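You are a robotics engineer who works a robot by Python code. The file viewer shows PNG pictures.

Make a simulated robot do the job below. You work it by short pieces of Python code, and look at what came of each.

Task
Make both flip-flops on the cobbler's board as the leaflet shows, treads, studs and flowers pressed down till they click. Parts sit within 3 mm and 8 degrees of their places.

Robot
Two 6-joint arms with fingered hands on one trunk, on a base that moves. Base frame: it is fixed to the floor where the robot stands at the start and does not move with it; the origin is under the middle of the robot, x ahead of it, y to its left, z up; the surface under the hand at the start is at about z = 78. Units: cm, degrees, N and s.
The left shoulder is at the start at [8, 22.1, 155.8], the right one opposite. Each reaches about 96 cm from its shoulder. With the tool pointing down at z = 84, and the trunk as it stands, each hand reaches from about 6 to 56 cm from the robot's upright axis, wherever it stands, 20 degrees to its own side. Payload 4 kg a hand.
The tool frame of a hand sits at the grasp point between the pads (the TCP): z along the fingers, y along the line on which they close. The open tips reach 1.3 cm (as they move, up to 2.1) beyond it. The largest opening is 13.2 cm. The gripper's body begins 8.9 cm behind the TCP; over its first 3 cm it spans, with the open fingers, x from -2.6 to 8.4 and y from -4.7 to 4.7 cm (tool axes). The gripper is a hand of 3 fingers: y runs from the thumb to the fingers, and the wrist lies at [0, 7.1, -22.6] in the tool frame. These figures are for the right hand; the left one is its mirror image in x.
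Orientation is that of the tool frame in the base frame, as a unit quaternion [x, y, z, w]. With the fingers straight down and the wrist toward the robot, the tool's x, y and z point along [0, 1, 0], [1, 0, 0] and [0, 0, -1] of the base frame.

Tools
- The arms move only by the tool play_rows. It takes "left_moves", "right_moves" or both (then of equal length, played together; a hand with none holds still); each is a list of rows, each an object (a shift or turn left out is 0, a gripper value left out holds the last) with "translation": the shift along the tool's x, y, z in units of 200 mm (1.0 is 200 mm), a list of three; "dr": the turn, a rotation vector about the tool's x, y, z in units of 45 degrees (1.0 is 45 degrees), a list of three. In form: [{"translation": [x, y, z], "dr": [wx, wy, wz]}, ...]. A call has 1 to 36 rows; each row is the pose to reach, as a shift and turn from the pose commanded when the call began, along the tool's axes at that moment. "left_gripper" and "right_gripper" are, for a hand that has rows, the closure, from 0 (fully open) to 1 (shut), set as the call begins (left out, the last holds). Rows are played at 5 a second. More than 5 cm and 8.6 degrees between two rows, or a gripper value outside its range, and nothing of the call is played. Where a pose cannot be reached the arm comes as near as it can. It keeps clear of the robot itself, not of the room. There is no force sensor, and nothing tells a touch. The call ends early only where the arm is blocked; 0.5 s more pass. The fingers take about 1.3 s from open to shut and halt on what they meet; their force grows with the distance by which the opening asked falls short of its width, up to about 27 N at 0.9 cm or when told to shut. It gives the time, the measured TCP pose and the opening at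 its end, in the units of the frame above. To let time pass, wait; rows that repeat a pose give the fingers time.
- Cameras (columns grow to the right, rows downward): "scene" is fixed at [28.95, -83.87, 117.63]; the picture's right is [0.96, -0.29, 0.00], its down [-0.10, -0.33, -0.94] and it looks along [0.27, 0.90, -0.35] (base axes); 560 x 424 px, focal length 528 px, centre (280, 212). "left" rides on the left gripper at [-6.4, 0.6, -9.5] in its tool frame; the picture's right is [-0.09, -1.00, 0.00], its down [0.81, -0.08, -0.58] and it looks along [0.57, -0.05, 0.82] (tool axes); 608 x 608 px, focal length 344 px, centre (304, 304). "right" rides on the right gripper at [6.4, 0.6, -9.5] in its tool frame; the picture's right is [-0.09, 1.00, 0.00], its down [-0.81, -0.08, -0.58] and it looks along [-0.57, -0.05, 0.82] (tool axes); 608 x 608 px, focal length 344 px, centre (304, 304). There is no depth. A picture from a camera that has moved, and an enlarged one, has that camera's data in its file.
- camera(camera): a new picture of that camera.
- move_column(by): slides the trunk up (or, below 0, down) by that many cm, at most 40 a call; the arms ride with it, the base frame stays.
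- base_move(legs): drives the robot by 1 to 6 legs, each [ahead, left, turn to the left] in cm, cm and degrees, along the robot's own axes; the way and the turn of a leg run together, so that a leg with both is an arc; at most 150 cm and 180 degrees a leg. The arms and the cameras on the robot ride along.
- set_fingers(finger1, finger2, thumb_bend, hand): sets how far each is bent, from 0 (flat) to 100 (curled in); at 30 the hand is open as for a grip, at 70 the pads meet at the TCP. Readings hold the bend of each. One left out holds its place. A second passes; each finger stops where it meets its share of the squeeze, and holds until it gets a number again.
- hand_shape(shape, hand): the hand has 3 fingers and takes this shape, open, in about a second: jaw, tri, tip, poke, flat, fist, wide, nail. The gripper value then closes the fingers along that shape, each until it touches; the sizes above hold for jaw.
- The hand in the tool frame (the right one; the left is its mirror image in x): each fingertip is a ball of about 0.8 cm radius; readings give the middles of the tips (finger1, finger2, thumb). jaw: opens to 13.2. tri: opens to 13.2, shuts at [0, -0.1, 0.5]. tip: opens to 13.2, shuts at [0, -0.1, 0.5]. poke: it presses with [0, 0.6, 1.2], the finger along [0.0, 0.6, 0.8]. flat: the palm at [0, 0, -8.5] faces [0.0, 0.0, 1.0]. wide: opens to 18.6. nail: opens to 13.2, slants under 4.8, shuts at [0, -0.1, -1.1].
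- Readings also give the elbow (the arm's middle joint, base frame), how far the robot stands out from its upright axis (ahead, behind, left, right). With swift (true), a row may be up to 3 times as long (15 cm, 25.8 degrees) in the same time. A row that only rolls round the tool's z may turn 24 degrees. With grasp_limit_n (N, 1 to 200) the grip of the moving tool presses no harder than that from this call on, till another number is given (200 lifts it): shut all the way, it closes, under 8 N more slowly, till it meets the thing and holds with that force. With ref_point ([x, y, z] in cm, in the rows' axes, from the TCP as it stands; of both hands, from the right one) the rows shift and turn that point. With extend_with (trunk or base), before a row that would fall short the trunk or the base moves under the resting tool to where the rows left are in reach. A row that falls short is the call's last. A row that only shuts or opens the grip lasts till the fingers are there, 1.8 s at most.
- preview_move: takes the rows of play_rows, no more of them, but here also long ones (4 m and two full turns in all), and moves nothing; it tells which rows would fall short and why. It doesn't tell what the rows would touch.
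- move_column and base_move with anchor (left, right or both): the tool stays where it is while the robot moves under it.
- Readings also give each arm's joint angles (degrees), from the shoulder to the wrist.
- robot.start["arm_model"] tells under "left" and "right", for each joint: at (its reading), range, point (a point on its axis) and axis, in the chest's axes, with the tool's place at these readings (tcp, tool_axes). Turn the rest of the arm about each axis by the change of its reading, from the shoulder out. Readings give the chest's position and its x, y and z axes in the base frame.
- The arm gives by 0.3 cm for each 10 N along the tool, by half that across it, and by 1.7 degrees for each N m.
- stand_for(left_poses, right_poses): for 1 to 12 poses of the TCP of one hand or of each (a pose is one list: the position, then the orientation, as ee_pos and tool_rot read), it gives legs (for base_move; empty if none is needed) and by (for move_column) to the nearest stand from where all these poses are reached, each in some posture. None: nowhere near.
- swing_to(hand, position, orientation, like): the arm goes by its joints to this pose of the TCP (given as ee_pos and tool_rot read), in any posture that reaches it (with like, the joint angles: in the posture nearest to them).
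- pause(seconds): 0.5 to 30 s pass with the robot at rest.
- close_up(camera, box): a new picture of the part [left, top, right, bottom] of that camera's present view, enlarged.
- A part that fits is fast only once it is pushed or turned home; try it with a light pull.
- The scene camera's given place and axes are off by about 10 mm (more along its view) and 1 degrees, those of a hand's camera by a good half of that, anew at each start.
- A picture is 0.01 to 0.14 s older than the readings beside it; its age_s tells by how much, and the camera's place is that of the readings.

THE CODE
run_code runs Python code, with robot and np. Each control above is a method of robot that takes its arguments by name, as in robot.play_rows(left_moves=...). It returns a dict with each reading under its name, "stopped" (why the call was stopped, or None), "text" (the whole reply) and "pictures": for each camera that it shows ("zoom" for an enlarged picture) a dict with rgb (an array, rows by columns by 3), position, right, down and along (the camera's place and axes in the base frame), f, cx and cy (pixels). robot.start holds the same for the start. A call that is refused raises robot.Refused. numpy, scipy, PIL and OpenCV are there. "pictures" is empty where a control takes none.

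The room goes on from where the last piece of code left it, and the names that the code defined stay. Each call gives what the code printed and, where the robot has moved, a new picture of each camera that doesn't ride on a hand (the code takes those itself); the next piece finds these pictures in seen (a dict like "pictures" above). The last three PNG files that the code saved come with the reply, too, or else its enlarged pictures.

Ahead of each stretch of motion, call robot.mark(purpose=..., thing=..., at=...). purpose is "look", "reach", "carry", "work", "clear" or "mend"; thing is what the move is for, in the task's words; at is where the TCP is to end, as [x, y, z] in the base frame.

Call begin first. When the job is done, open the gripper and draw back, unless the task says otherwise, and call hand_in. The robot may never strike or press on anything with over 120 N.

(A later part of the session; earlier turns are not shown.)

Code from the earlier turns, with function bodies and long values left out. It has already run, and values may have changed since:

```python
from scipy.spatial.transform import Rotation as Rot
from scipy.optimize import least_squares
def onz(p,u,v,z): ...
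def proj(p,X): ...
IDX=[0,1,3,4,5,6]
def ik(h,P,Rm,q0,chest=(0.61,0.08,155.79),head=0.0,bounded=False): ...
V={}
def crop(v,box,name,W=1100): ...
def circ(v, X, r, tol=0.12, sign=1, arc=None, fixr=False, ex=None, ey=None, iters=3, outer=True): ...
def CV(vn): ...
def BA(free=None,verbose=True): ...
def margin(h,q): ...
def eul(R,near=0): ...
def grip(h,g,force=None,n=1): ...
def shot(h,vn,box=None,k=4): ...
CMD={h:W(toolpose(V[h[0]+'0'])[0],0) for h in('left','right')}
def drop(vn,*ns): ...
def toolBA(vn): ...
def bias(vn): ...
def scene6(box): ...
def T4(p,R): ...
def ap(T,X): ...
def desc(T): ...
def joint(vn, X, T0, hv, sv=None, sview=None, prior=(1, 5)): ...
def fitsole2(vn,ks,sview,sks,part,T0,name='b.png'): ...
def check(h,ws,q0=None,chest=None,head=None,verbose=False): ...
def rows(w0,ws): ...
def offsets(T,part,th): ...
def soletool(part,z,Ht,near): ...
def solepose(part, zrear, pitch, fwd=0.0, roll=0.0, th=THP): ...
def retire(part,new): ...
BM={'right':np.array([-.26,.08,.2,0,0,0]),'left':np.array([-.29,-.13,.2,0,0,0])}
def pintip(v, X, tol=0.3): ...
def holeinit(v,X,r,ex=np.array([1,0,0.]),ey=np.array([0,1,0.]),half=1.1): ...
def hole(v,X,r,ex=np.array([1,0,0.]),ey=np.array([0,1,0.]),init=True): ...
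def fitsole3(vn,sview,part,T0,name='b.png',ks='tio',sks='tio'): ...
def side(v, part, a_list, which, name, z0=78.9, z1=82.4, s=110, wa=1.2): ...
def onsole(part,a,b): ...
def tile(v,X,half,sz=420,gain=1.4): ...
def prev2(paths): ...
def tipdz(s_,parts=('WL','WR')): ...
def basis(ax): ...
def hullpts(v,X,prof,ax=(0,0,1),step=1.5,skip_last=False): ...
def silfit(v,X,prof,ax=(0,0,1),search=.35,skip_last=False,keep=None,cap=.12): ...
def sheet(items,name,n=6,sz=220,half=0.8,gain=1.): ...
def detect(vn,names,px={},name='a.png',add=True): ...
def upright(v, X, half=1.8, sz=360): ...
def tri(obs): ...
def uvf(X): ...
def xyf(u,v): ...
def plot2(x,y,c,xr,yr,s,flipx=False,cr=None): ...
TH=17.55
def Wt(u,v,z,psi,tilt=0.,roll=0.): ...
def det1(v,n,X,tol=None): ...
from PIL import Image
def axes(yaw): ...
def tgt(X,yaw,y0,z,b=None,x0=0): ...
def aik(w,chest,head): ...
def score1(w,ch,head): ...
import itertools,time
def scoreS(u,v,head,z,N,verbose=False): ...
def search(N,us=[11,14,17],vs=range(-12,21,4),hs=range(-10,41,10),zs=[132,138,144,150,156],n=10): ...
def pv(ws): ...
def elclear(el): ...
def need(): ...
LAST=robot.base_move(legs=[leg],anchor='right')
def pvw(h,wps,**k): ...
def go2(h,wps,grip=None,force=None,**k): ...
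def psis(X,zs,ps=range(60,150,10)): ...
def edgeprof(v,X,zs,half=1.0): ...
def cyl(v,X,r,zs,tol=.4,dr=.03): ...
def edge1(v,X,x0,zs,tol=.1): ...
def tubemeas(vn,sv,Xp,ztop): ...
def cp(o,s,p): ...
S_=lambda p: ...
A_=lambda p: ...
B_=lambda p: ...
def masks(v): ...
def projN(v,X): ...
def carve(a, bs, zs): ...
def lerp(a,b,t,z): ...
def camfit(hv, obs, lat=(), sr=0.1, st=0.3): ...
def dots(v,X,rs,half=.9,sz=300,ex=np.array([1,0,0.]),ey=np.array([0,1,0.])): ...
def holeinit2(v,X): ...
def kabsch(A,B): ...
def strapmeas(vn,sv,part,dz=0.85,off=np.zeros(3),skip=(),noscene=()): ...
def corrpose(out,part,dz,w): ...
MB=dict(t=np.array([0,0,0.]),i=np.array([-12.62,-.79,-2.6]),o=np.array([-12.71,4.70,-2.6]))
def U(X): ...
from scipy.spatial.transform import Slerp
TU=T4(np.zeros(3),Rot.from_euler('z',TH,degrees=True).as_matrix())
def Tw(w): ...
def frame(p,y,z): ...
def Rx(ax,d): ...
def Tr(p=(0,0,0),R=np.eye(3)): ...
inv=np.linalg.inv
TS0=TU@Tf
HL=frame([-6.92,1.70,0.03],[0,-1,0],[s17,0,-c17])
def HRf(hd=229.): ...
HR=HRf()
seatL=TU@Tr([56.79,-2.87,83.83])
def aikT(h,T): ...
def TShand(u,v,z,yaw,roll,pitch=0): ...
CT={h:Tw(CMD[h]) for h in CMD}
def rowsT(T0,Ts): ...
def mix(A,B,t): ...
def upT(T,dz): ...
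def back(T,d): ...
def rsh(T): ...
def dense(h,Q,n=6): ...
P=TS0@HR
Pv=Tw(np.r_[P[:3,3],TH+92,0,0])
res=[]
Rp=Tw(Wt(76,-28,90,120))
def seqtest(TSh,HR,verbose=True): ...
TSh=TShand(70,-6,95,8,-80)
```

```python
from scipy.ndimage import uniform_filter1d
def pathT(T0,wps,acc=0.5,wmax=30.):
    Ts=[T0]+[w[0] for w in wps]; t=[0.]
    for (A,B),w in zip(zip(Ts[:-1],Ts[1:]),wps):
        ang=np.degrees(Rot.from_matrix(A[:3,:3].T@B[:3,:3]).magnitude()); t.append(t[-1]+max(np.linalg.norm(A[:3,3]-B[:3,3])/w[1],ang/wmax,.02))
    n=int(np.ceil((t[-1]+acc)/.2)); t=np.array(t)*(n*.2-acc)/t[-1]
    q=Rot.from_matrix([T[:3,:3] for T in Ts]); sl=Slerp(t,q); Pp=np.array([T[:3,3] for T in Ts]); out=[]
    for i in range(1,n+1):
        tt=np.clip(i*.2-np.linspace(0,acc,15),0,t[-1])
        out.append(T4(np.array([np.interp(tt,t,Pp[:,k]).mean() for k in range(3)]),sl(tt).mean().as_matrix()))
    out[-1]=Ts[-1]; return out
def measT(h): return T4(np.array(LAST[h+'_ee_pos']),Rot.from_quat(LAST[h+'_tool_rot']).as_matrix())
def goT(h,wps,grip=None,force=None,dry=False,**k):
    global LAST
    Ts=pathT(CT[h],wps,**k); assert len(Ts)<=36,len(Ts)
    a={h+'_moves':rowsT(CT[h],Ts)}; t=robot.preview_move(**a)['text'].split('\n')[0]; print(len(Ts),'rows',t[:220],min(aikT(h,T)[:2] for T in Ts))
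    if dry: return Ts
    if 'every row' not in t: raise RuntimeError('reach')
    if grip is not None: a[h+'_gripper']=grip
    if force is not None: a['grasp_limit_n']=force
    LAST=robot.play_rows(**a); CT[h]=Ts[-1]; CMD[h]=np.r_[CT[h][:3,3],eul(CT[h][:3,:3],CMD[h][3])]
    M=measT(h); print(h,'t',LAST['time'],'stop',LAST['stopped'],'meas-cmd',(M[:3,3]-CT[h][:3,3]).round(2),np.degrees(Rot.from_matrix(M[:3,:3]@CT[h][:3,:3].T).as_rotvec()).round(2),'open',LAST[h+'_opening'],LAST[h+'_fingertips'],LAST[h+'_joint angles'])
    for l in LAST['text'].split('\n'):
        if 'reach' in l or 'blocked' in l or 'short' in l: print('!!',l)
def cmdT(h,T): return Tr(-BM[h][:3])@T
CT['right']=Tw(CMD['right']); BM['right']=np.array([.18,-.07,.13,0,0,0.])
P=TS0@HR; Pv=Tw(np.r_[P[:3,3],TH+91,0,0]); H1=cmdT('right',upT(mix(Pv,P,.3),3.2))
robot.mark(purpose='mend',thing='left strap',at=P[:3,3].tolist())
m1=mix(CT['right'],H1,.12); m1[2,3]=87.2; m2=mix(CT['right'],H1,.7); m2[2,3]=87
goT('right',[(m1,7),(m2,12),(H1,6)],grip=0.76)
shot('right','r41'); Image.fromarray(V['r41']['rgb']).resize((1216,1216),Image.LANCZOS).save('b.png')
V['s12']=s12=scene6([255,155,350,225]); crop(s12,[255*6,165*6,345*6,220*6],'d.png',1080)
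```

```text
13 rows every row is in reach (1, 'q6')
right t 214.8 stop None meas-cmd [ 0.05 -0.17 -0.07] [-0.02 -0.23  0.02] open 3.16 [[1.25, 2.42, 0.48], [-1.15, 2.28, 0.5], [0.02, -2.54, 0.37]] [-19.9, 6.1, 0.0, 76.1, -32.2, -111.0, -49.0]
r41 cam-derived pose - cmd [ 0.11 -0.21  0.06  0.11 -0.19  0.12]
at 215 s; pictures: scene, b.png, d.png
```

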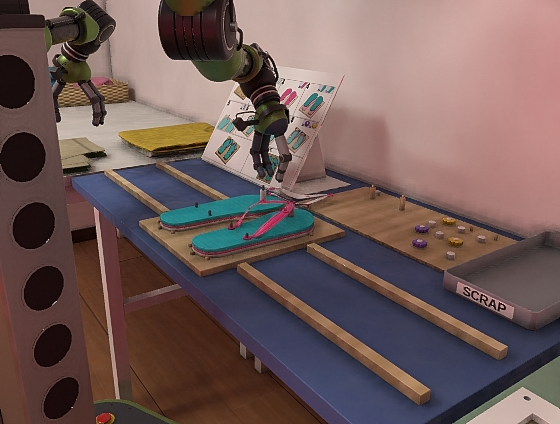

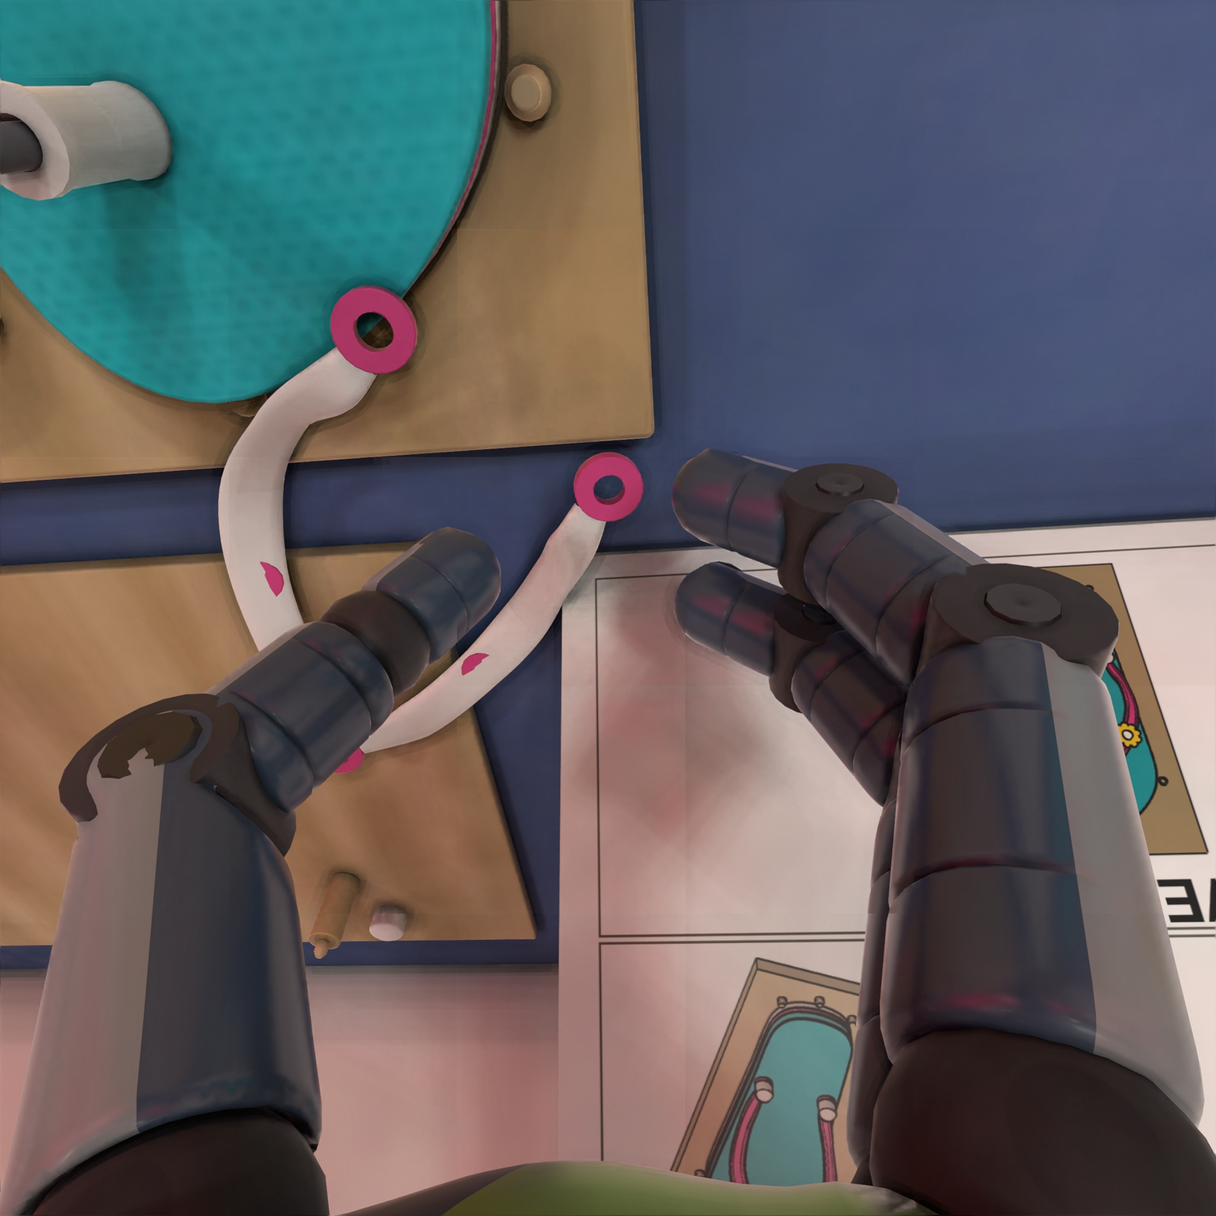

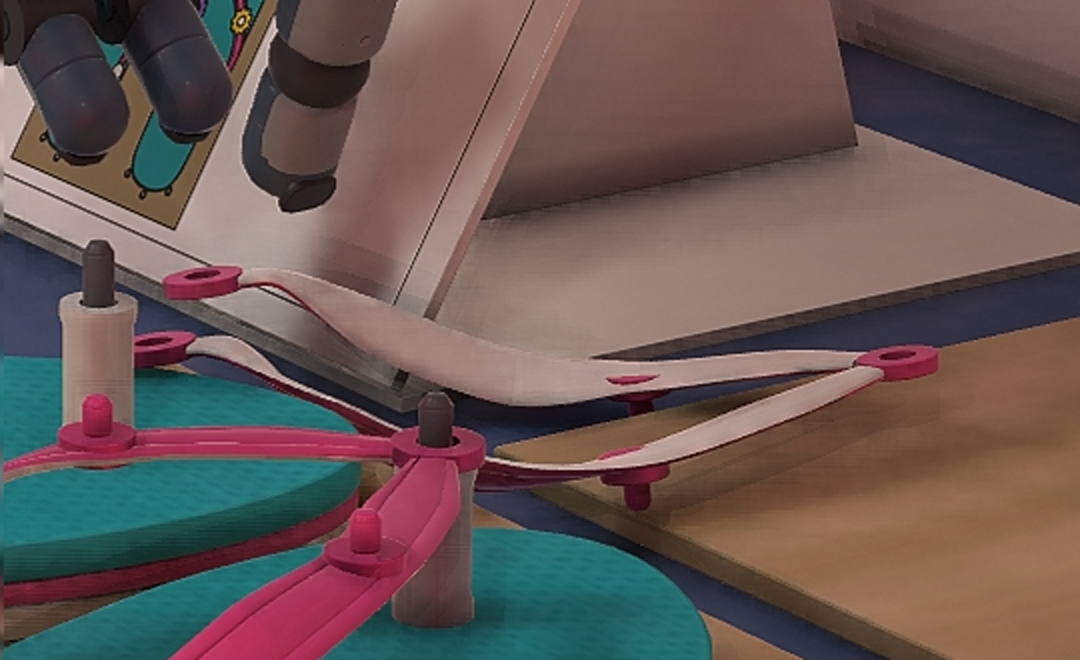

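```python
detect('r41',['st6']); BA(free=['e_r41'],verbose=False)
def ringobs(v,Ts,k,face,tol=.09):
    X=ap(Ts,MB[k]+[0,0,face]); a=circ(v,X,.34,tol=tol,sign=0,fixr=True,ex=Ts[:3,0],ey=Ts[:3,1]); return a
def fitstrap(Ts,obs,free={},prior=(1,10)):
    # obs: (view name, view, model point, uv, sigma)
    names=list(free)
    def mk(x): return Tr(Ts[:3,3]+x[:3],Rot.from_rotvec(np.radians(x[3:6])).as_matrix()@Ts[:3,:3])
    def res(x):
        T=mk(x); r=[x[:3]/prior[0],x[3:6]/prior[1]]
        for i,n in enumerate(names): r.append(x[6+3*i:9+3*i]/free[n])
        for n,v,M,uv,sg in obs:
            X=ap(T,M)-(x[6+3*names.index(n):9+3*names.index(n)] if n in names else 0)
            r.append((proj(v,X)-uv)*((X-v['position'])@v['along'])/v['f']/sg)
        return np.concatenate(r)
    s=least_squares(res,np.zeros(6+3*len(names))); print('x',s.x.round(2),'res',s.fun[6+3*len(names):].round(1)); return mk(s.x),s.x[6:]
h40=CV('r40'); h41=CV('r41'); obs=[]; ims=[]
for n,v,k,px in [('r40',h40,'o',cp((900,1260),2,(764,207))),('r40',h40,'i',cp((900,1260),2,(1181,332))),('r40',h40,'t',cp((900,1260),2,(294,711))),
                 ('s',s12,'i',cp((1548,1080),2.5,(207,119))),('s',s12,'t',cp((1548,1080),2.5,(1077,219))),('s',s12,'o',cp((1548,1080),2.5,(158,203))),('r41',h41,'o',np.array([374,330.])*2),('r41',h41,'i',np.array([609,489.])*2)]:
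    X=onz(v,*px,ap(TS0,MB[k]-[0,0,.29])[2]); a=circ(v,X,.34,tol=.07,sign=0,fixr=True,ex=TS0[:3,0],ey=TS0[:3,1])
    obs.append((n,v,MB[k]-[0,0,.29],a['uv'],.02 if n!='s' else .03)); ims.append(dots(v,a['X'],[(a['X'],.34),(a['X'],.75)],.9,200,TS0[:3,0],TS0[:3,1]))
Image.fromarray(np.vstack([np.hstack(ims[:4]),np.hstack(ims[4:])])).save('a.png')
TS1,dc=fitstrap(TS0,obs,{'r41':.07}); print((inv(TU)@TS1).round(3)); print(U(ap(TS1,MB['i']-[0,0,.145])),bias('r41'),dc)
```

```text
st6 [ 0.05 -0.13  0.02] q 0.378; 
x [ 0.07  0.06 -0.03 -0.65  0.35  0.27  0.09  0.07 -0.03] res [-1.   0.7 -1.1  0.7  1.5 -0.1  2.   0.6  2.   0.2 -6.2  0.4  0.6  0.4 -0.4 -0.2]
[[ 0.743 -0.667  0.054 72.865]
 [-0.653 -0.74  -0.164 -4.985]
 [ 0.149  0.086 -0.985 79.963]
 [ 0.     0.     0.     1.   ]]
[63.87   4.287 80.716] [ 0.104 -0.128  0.041  0.185 -0.182  0.077] [ 0.085  0.069 -0.029]
at 215 s; pictures: a.png
```

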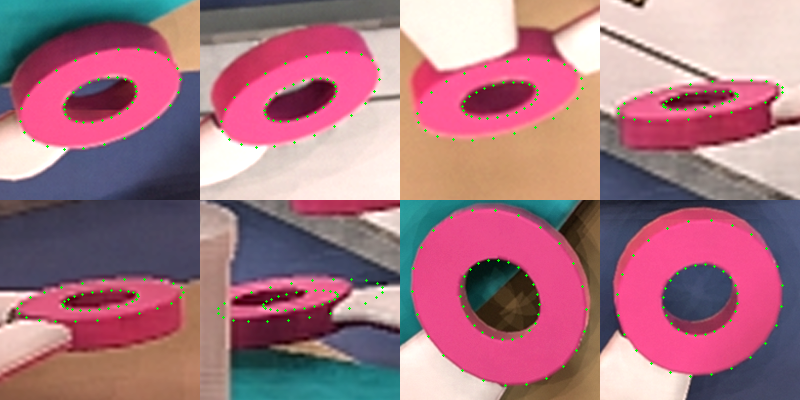

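```python
obs.pop(5); TS1,dc=fitstrap(TS0,obs,{'r41':.07}); print(U(ap(TS1,MB['i']-[0,0,.145])),dc)
TS0=TS1; P=TS0@HR
b=0.6*BM['right'][:3]+0.4*(bias('r41')[:3]+dc); print(b)
G=Tr(-b)@P
goT('right',[(back(G,1.6),4),(G,2)])
shot('right','r42'); crop(V['r42'],[850,750,1650,1450],'b.png',800)
V['s12']=s12=scene6([255,155,350,225]); crop(s12,[255*6,170*6,305*6,205*6],'d.png',900)
hv=CV('r42'); p,R=toolBA('r42')
o_=[]
for k in 'io':
    a=hole(hv,ap(TS0,MB[k]-[0,0,.29]),.34,ex=TS0[:3,0],ey=TS0[:3,1]); o_.append((ap(TS0,MB[k]-[0,0,.29]),a['uv'],.02))
detect('r42',['st6']); BA(free=['e_r42'],verbose=False); hv=CV('r42'); p,R=toolBA('r42')
h2,x,r=camfit(hv,o_,st=.08); print(x.round(2),r.round(1)); print('ring mid in tool',R.T@(ap(TS0,MB['i']-[0,0,.15])-p-x[:3]))
```

```text
x [-0.03  0.01  0.01 -0.75  0.37  0.15  0.02  0.04 -0.02] res [-0.2  0.1 -0.1  0.1 -0.  -0.1 -0.2  0.1 -0.1 -0.2  0.4 -0.  -0.2  0. ]
[63.788  4.288 80.746] [ 0.016  0.044 -0.025]
[ 0.156 -0.076  0.085]
9 rows every row is in reach (4, 'q6')
right t 216.8 stop None meas-cmd [ 0.05 -0.01  0.04] [ 0.12 -0.39  0.15] open 3.16 [[1.25, 2.42, 0.48], [-1.15, 2.28, 0.5], [0.02, -2.54, 0.37]] [-23.0, 11.2, 0.0, 62.1, -34.5, -109.3, -40.9]
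r42 cam-derived pose - cmd [ 0.19  0.05  0.07  0.14 -0.34 -0.09]
st6 [ 0.05 -0.04  0.04] q 0.361; 
[-0.03 -0.02 -0.01 -0.01  0.01 -0.  ] [ 0.1 -0.2 -0.1  0. ]
ring mid in tool [0.031 0.164 0.372]
at 217 s; pictures: scene, b.png, d.png, a.png
```

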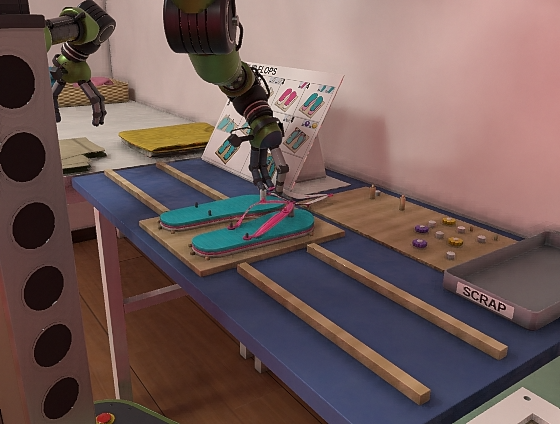

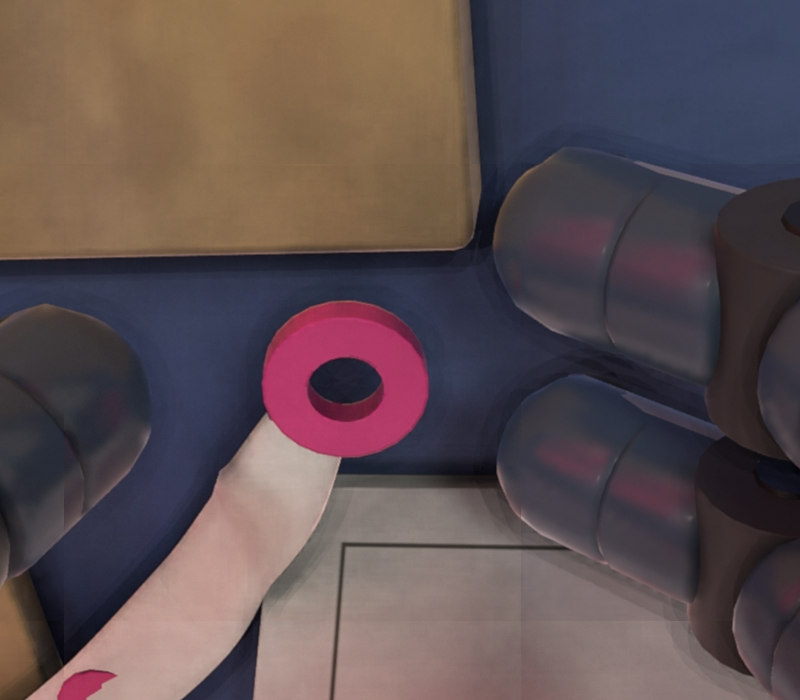

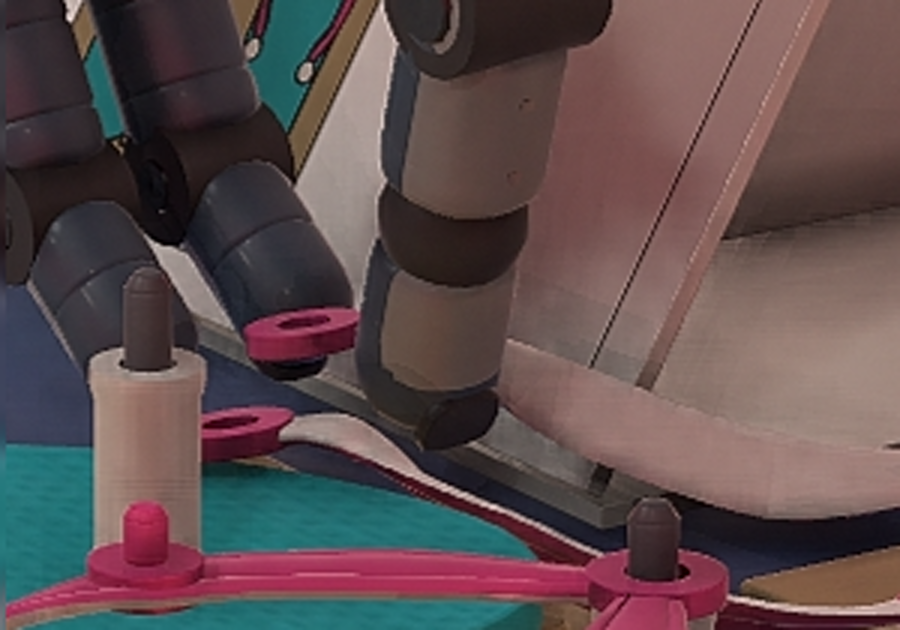

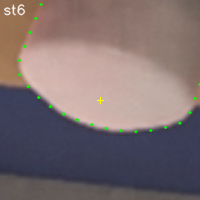

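```python
grip('right',0.97,6)
shot('right','r43'); crop(V['r43'],[850,750,1650,1450],'b.png',800)
Image.fromarray(V['r43']['rgb']).resize((1216,1216),Image.LANCZOS).save('c.png')
V['s13']=s13=scene6([255,155,350,225]); crop(s13,[255*6,165*6,345*6,220*6],'d.png',1080)
```

```text
right t 218.6 stop None meas [ 59.44  23.17  81.16 107.16  -3.57   9.48] -cmd [ 0.03 -0.    0.04  0.15 -0.41 -0.  ] open 0.92 tips [[1.23, 1.03, 0.52], [-1.18, 1.06, 0.52], [-0.03, -0.98, 0.26]] q [-23.0, 11.2, 0.0, 62.1, -34.5, -109.3, -40.9] chest z 151.94
r43 cam-derived pose - cmd [ 0.18  0.05  0.07  0.14 -0.32 -0.11]
at 219 s; pictures: scene, b.png, c.png, d.png
```

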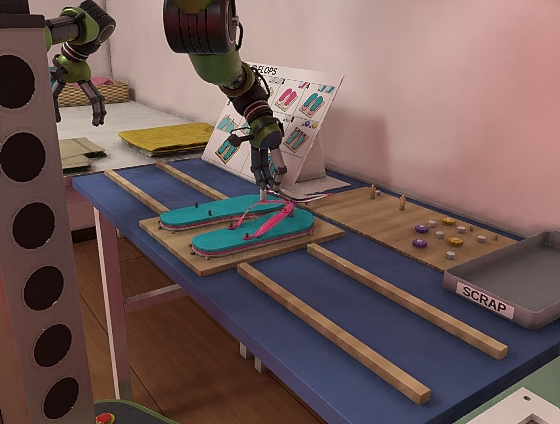

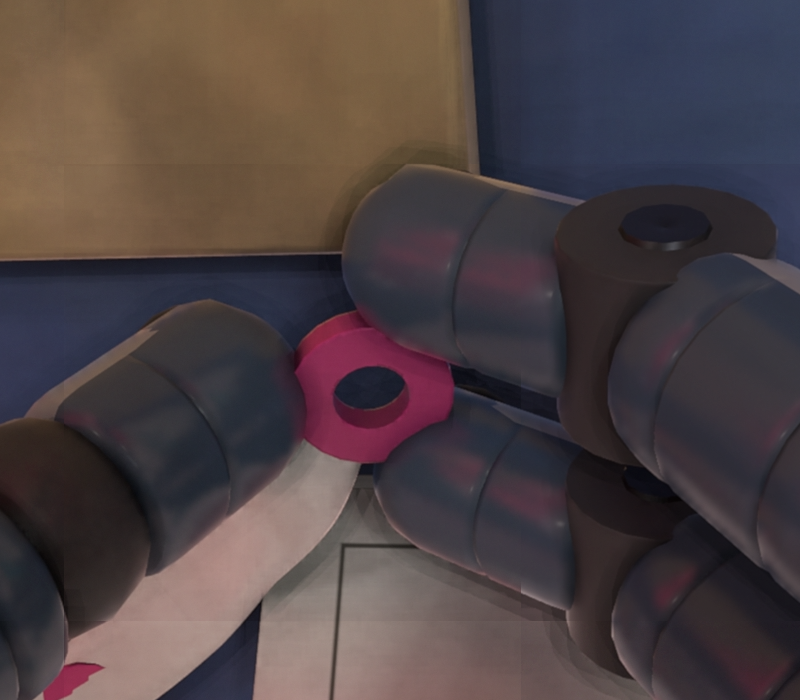

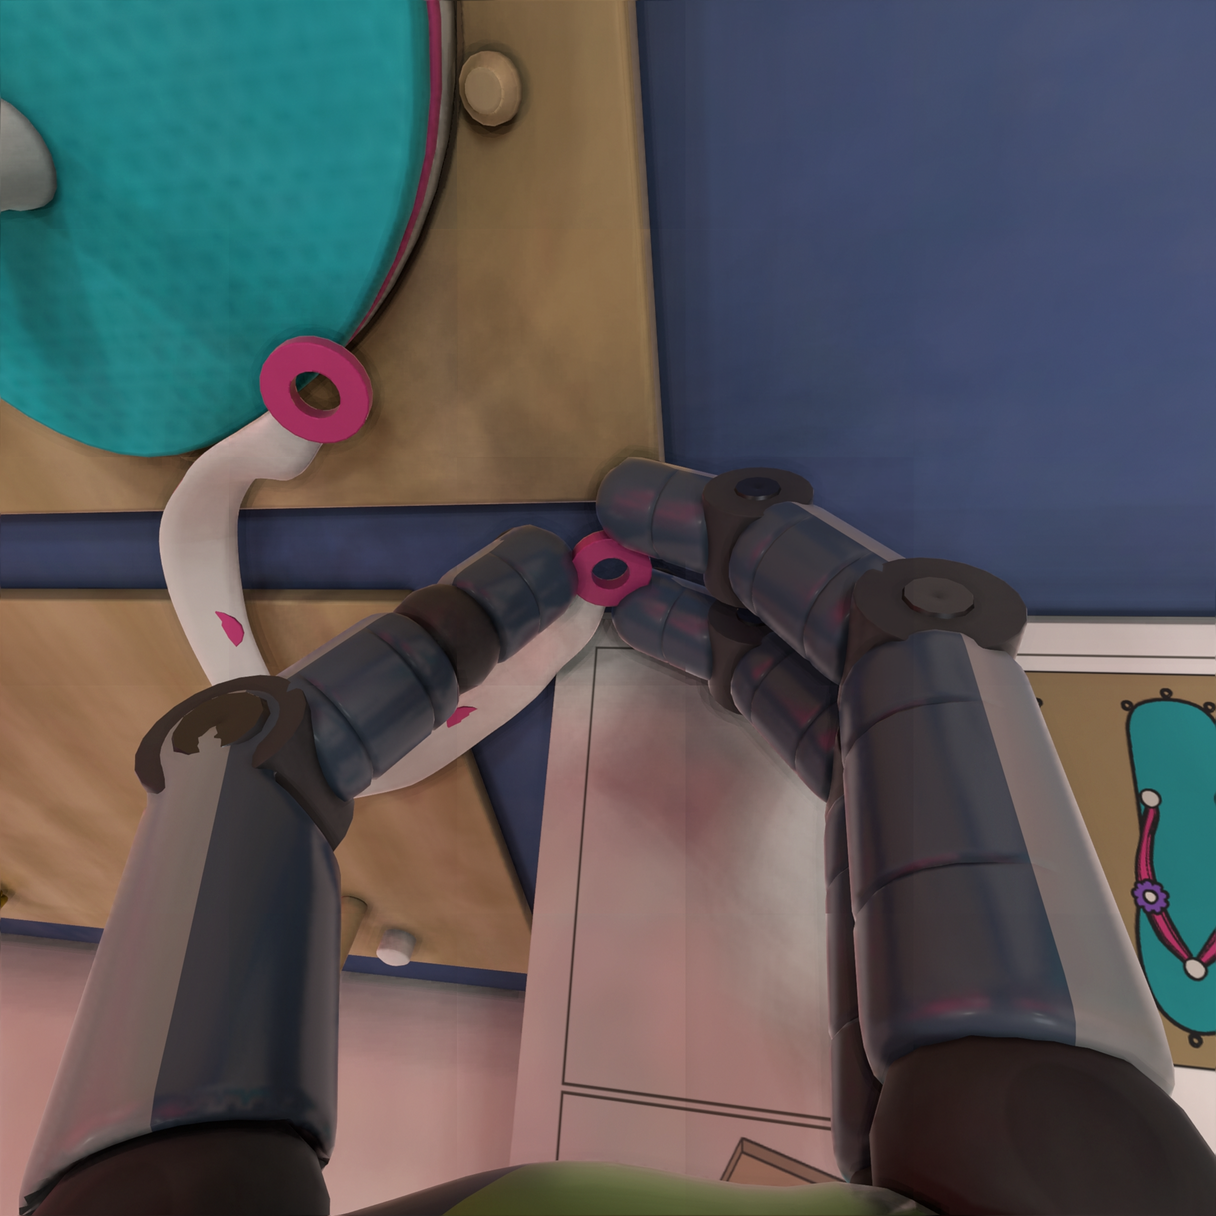

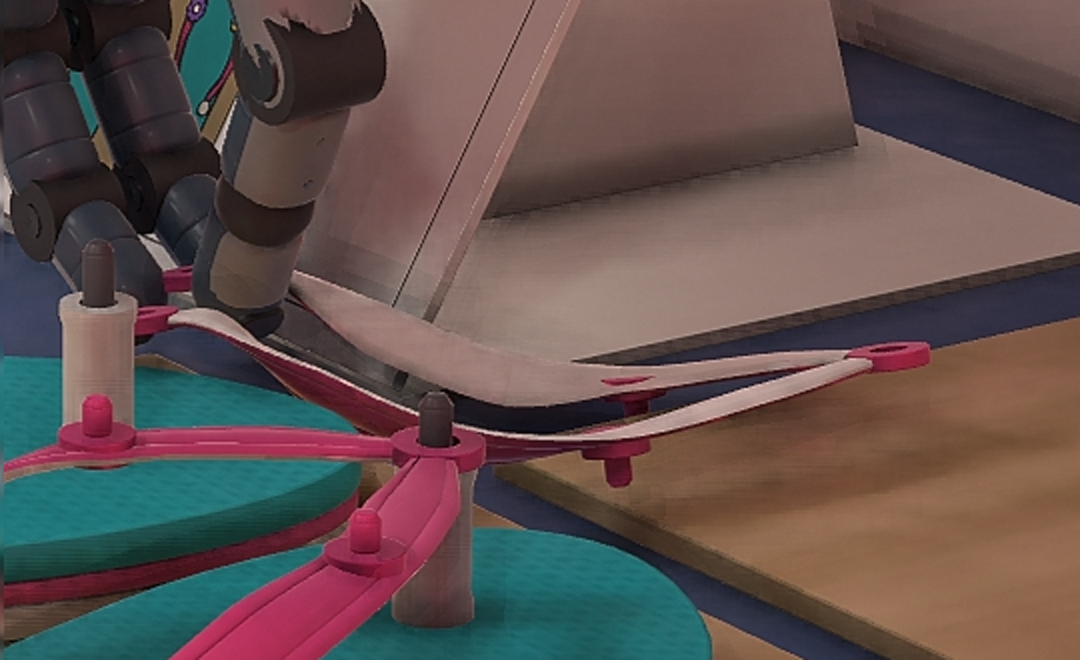

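```python
G=CT['right'].copy(); Gv=Tw(np.r_[G[:3,3],TH+91,0,3])
L1_=TU@Tr([-.2,-.7,2.5])@inv(TU)@mix(G,Gv,.4)
goT('right',[(L1_,2.2)])
shot('right','r44'); crop(V['r44'],[850,750,1650,1450],'b.png',800)
Image.fromarray(V['r44']['rgb']).resize((1216,1216),Image.LANCZOS).save('c.png')
V['s13']=s13=scene6([255,145,350,225]); crop(s13,[255*6,160*6,345*6,215*6],'d.png',1080)
```

```text
9 rows every row is in reach (3, 'q6')
right t 220.7 stop None meas-cmd [ 0.14 -0.12  0.01] [ 0.03 -0.2  -0.18] open 0.85 [[1.23, 1.03, 0.52], [-1.18, 1.06, 0.52], [0.08, -1.12, 0.32]] [-21.1, 7.4, 0.0, 72.4, -34.5, -112.3, -46.8]
r44 cam-derived pose - cmd [ 0.15 -0.11  0.14 -0.17 -0.22  0.12]
at 221 s; pictures: scene, b.png, c.png, d.png
```

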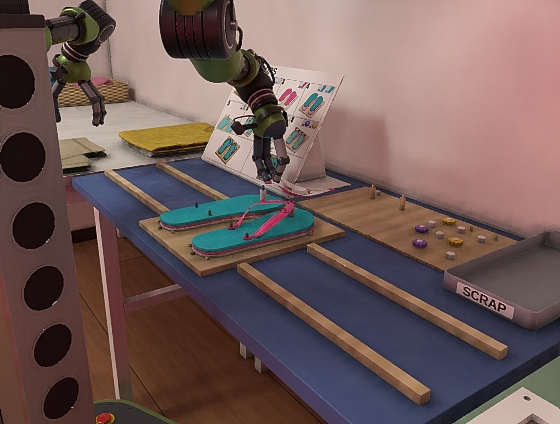

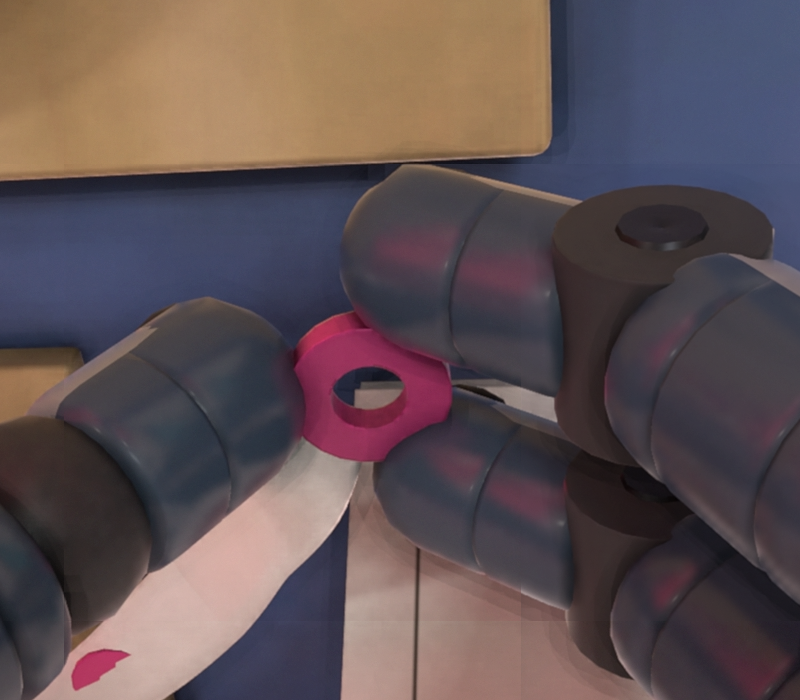

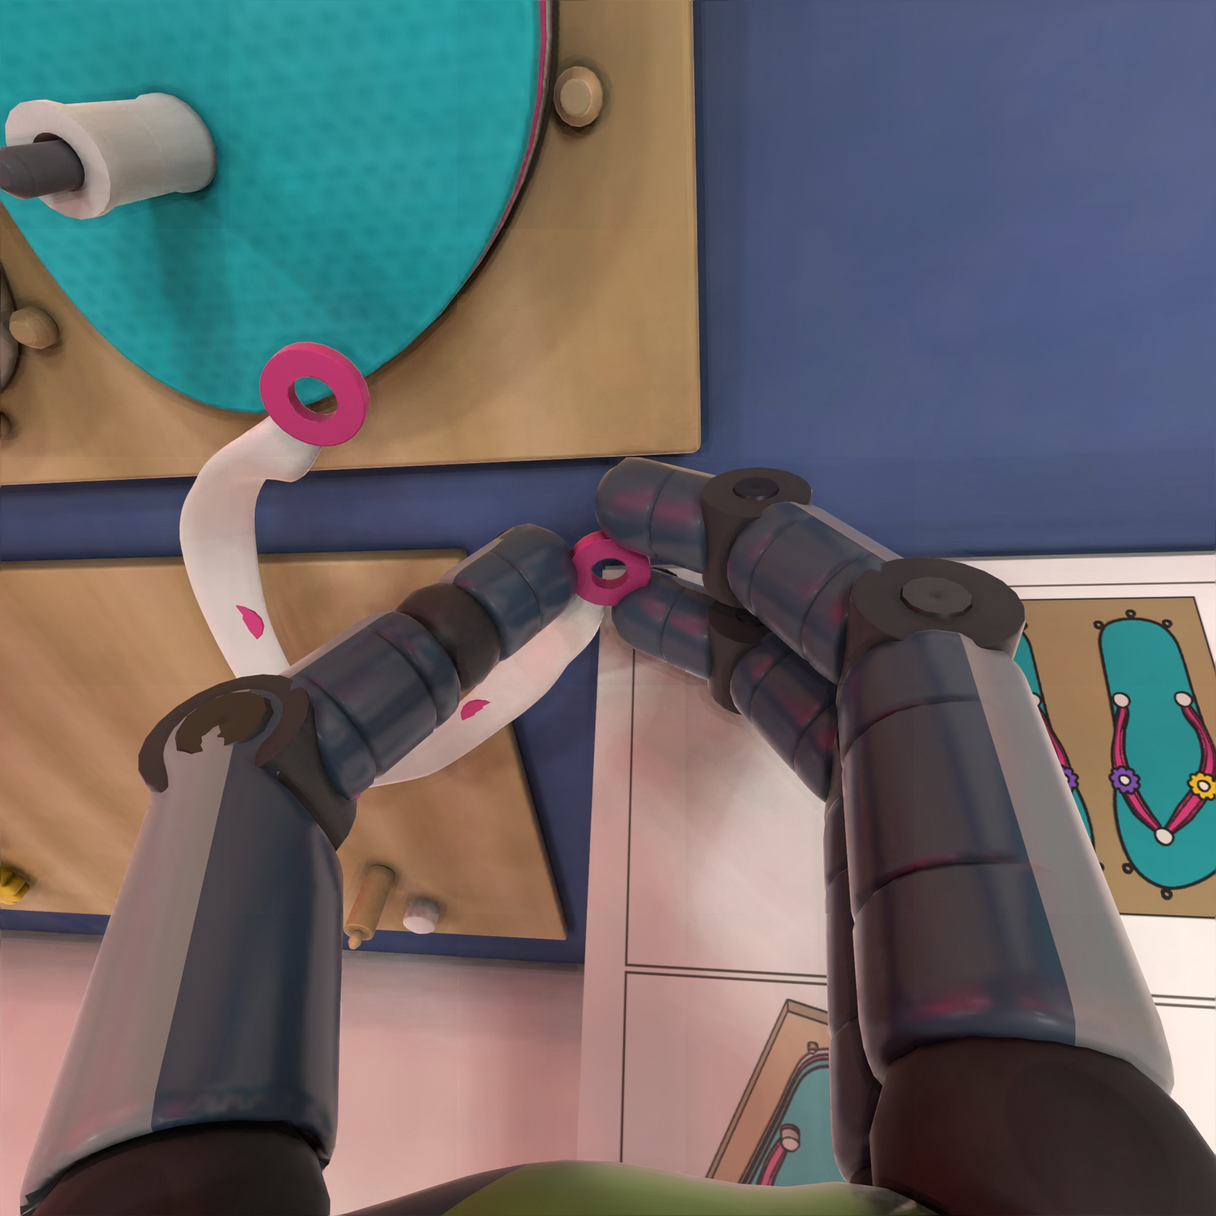

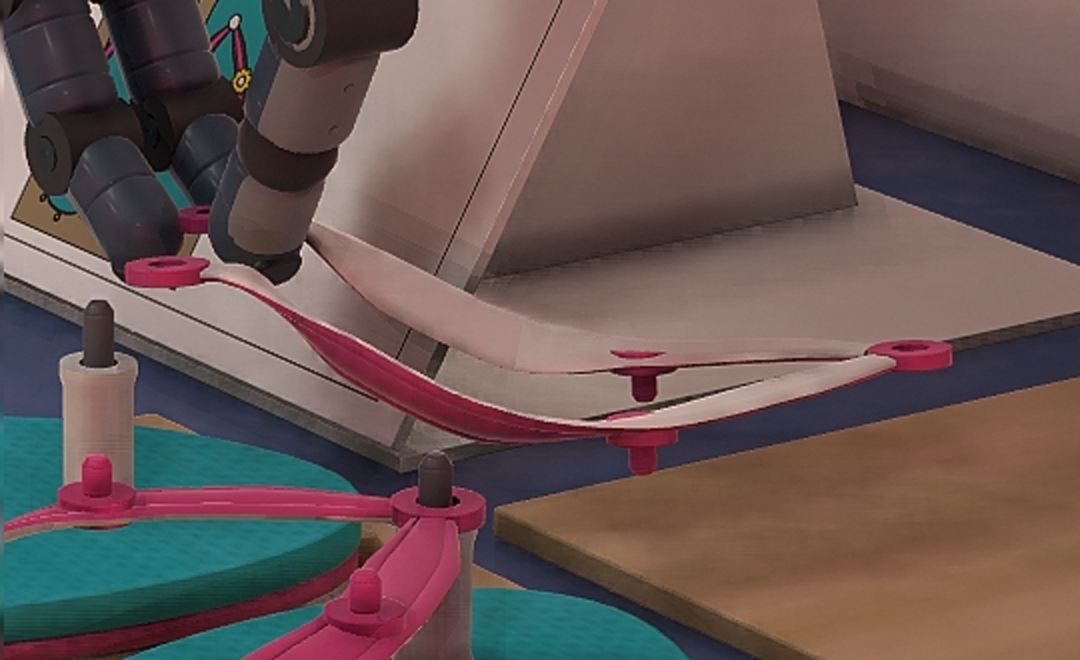

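```python
MB['pi']=np.array([-5.07,-2.2,.95]); MB['po']=np.array([-4.68,4.34,.95])
UN=np.array([0,0,-.31])
detect('r44',['st6','WL_t^']); BA(free=['e_r44'],verbose=False); hv=CV('r44'); TR=T4(*toolBA('r44'))
sp=lambda p: cp((1530,960),2,p)
obs=[('h',hv,MB['o']+UN,np.array([314,394.])*2,.04),('h',hv,MB['i']+UN,np.array([608,571.])*2,.04),('s',s13,MB['o']+UN,sp((164,265)),.05),('s',s13,MB['t']+UN,sp((908,348)),.05),('s',s13,MB['po'],sp((643,469)),.05),('s',s13,MB['pi'],sp((644,397)),.05)]
TS2,_=fitstrap(TR@inv(HR),obs,prior=(2,20)); HRa=inv(TS2)@TR; print(HRa.round(2)); print('change deg',np.degrees(Rot.from_matrix(HRa[:3,:3]@HR[:3,:3].T).as_rotvec()))
EDGE=np.array([[-3,4,-.1],[-5,5.44,0],[-7,6.06,-.3],[-9,6,-1.4],[-11,5.6,-2.4],[-13.4,4.7,-2.9],[-12.7,5.45,-2.9],[-3,-2.4,-.1],[-6,-2.9,0],[-9,-2.2,-1.4],[.75,0,0],MB['pi'],MB['po']])
Rh=Tr(-BM['right'][:3])@TSh@HRa
M=TU@Tr([1,-2,4])@inv(TU)@CT['right']
wR=[(mix(M,Rh,.2),9),(Rh,9)]
TsR=goT('right',wR,dry=True,wmax=34)
for T in TsR[::2]:
    Q=np.array([U(ap(T@inv(HRa),e)) for e in EDGE]); print('minz %.1f'%Q[:,2].min(),'o ring',Q[5].round(1),'toe',Q[10].round(1),'inner edge',Q[8].round(1))
BM['left']=np.zeros(6); Lh=TSh@HL; Lpre=back(Lh,7)
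m_=mix(CT['left'],Lpre,.55); m_[2,3]+=1.5
TsL=goT('left',[(m_,18),(Lpre,13)],dry=True,wmax=34)
for T in TsL[::3]: print(U(T[:3,3]).round(0),U(ap(T,np.array([2.8,-8.4,0]))).round(0),U(ap(T,np.array([2.8,8.4,0]))).round(0))
```

```text
st6 [ 0.1  -0.09  0.07] q 0.369; WL_t^ [ 0.03 -0.14  0.02] q 0.510; 
x [-0.15 -0.22 -0.35 -2.13  2.74 -1.01] res [-0.2  1.  -0.2 -0.1  0.7  1.   1.3 -1.  -2.3  0.  -0.8  0.5]
[[ -0.75  -0.66   0.03 -12.44]
 [  0.66  -0.75  -0.05  -0.49]
 [  0.06  -0.02   1.    -3.19]
 [  0.     0.     0.     1.  ]]
change deg [ 3.141  1.703 -0.564]
21 rows every row is in reach (4, 'q6')
minz 80.1 o ring [59.3 -0.  84.1] toe [73.  -6.2 81.7] inner edge [69.9  0.4 80.9]
minz 81.8 o ring [59.9 -1.8 85.6] toe [73.9 -6.9 82.9] inner edge [70.5 -0.4 82.9]
minz 83.2 o ring [60.6 -3.9 87.4] toe [75.1 -7.6 84.6] inner edge [71.2 -1.5 85.6]
minz 83.6 o ring [61.2 -5.3 88. ] toe [76.  -7.5 85.4] inner edge [71.6 -1.9 87.4]
minz 83.8 o ring [61.6 -6.3 88.2] toe [76.6 -6.9 86.1] inner edge [71.8 -2.2 88.8]
minz 84.4 o ring [62.1 -7.1 88.4] toe [77.2 -6.3 87.2] inner edge [71.8 -2.5 90.5]
minz 85.2 o ring [62.5 -7.8 88.8] toe [77.5 -5.7 88.7] inner edge [71.7 -3.1 92.4]
minz 86.3 o ring [62.9 -8.2 89.3] toe [77.7 -5.2 90.7] inner edge [71.6 -3.8 94.4]
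minz 87.8 o ring [63.3 -8.6 90. ] toe [77.8 -4.9 93. ] inner edge [71.3 -4.8 96.5]
minz 89.6 o ring [63.6 -9.  91. ] toe [77.6 -5.  95.4] inner edge [71.  -6.  98.5]
minz 90.4 o ring [63.7 -9.1 91.4] toe [77.5 -5.1 96.5] inner edge [70.9 -6.5 99.4]
22 rows left hand would fall short: row 14, 15, 16, 17, 18, 19, 20, 21, 22 (row 14: the arm would meet the other arm; short by 2.1 cm and 3.0 degrees; the last pose is in reach with the trunk moved by -20.0 cm; with extend_with  (8, 'q6')
[35. 47. 92.] [32. 55. 92.] [43. 43. 92.]
[40. 40. 93.] [37. 48. 91.] [48. 35. 95.]
[46. 31. 95.] [44. 39. 91.] [53. 27. 98.]
[52. 23. 96.] [50. 29. 90.] [ 58.  19. 101.]
[56. 16. 96.] [56. 22. 89.] [ 61.  13. 103.]
[60. 10. 96.] [61. 15. 89.] [ 65.   8. 104.]
[65.  4. 96.] [66.  7. 88.] [ 68.   3. 104.]
[67.  0. 96.] [69.  3. 88.] [ 70.  -0. 105.]
at 221 s; pictures: scene, a.png
```

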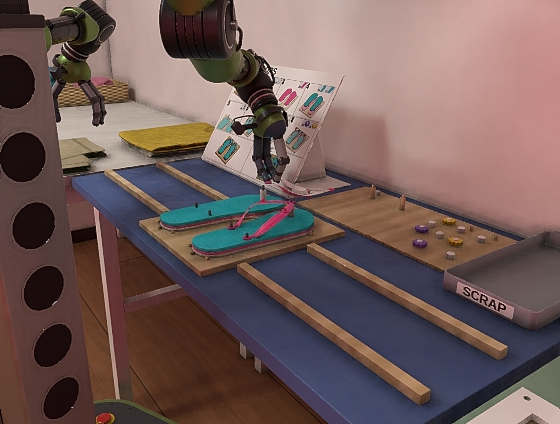

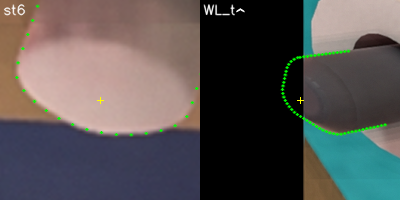

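```python
def play2(Q,grips={},force=None,dry=False):
    global LAST
    n=max(len(q) for q in Q.values()); a={}
    for h in Q: Q[h]=Q[h]+[Q[h][-1]]*(n-len(Q[h])); a[h+'_moves']=rowsT(CT[h],Q[h])
    t=robot.preview_move(**a)['text'].split('\n')[0]; print(n,'rows',t[:250])
    if dry: return
    if 'every row' not in t: raise RuntimeError('reach')
    for h in grips: a[h+'_gripper']=grips[h]
    if force is not None: a['grasp_limit_n']=force
    LAST=robot.play_rows(**a)
    for h in Q:
        CT[h]=Q[h][-1]; CMD[h]=np.r_[CT[h][:3,3],eul(CT[h][:3,:3],CMD[h][3])]; M=measT(h)
        print(h,'t',LAST['time'],'stop',LAST['stopped'],'meas-cmd',(M[:3,3]-CT[h][:3,3]).round(2),np.degrees(Rot.from_matrix(M[:3,:3]@CT[h][:3,:3].T).as_rotvec()).round(2),'open',LAST[h+'_opening'],LAST[h+'_fingertips'],LAST[h+'_joint angles'])
    for l in LAST['text'].split('\n'):
        if 'reach' in l or 'blocked' in l or 'short' in l: print('!!',l)
drop('r44','WL_t^')
TsL=pathT(CT['left'],[(m_,16),(Lpre,12)],wmax=34)
robot.mark(purpose='mend',thing='left strap',at=Rh[:3,3].tolist())
play2({'right':TsR,'left':TsL},{'left':0.1})
shot('right','r45'); shot('left','l16')
Image.fromarray(V['r45']['rgb']).resize((1216,1216),Image.LANCZOS).save('c.png'); Image.fromarray(V['l16']['rgb']).resize((1216,1216),Image.LANCZOS).save('b.png')
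V['s13']=s13=scene6([270,80,410,200]); crop(s13,[270*6,80*6,410*6,200*6],'d.png',1120)
```

```text
24 rows every row is in reach
right t 226.6 stop None meas-cmd [ 0.12 -0.28  0.1 ] [ 0.08  0.09 -0.1 ] open 0.81 [[1.23, 1.03, 0.52], [-1.18, 1.06, 0.52], [-0.01, -0.94, 0.35]] [55.4, 0.2, 0.0, 65.2, 70.2, -91.8, -158.7]
left t 226.6 stop None meas-cmd [0.16 0.08 0.1 ] [-0.11 -0.14 -0.1 ] open 11.87 [[-1.16, 6.73, 0.63], [1.16, 6.82, 0.44], [-0.03, -6.92, 0.41]] [-30.2, 8.3, 0.0, 74.2, 37.6, -62.8, -72.7]
r45 cam-derived pose - cmd [ 0.28 -0.24  0.04 -0.2   0.09 -0.07]
l16 cam-derived pose - cmd [ 0.3   0.06  0.07  0.05  0.11 -0.05]
at 227 s; pictures: scene, c.png, b.png, d.png
```

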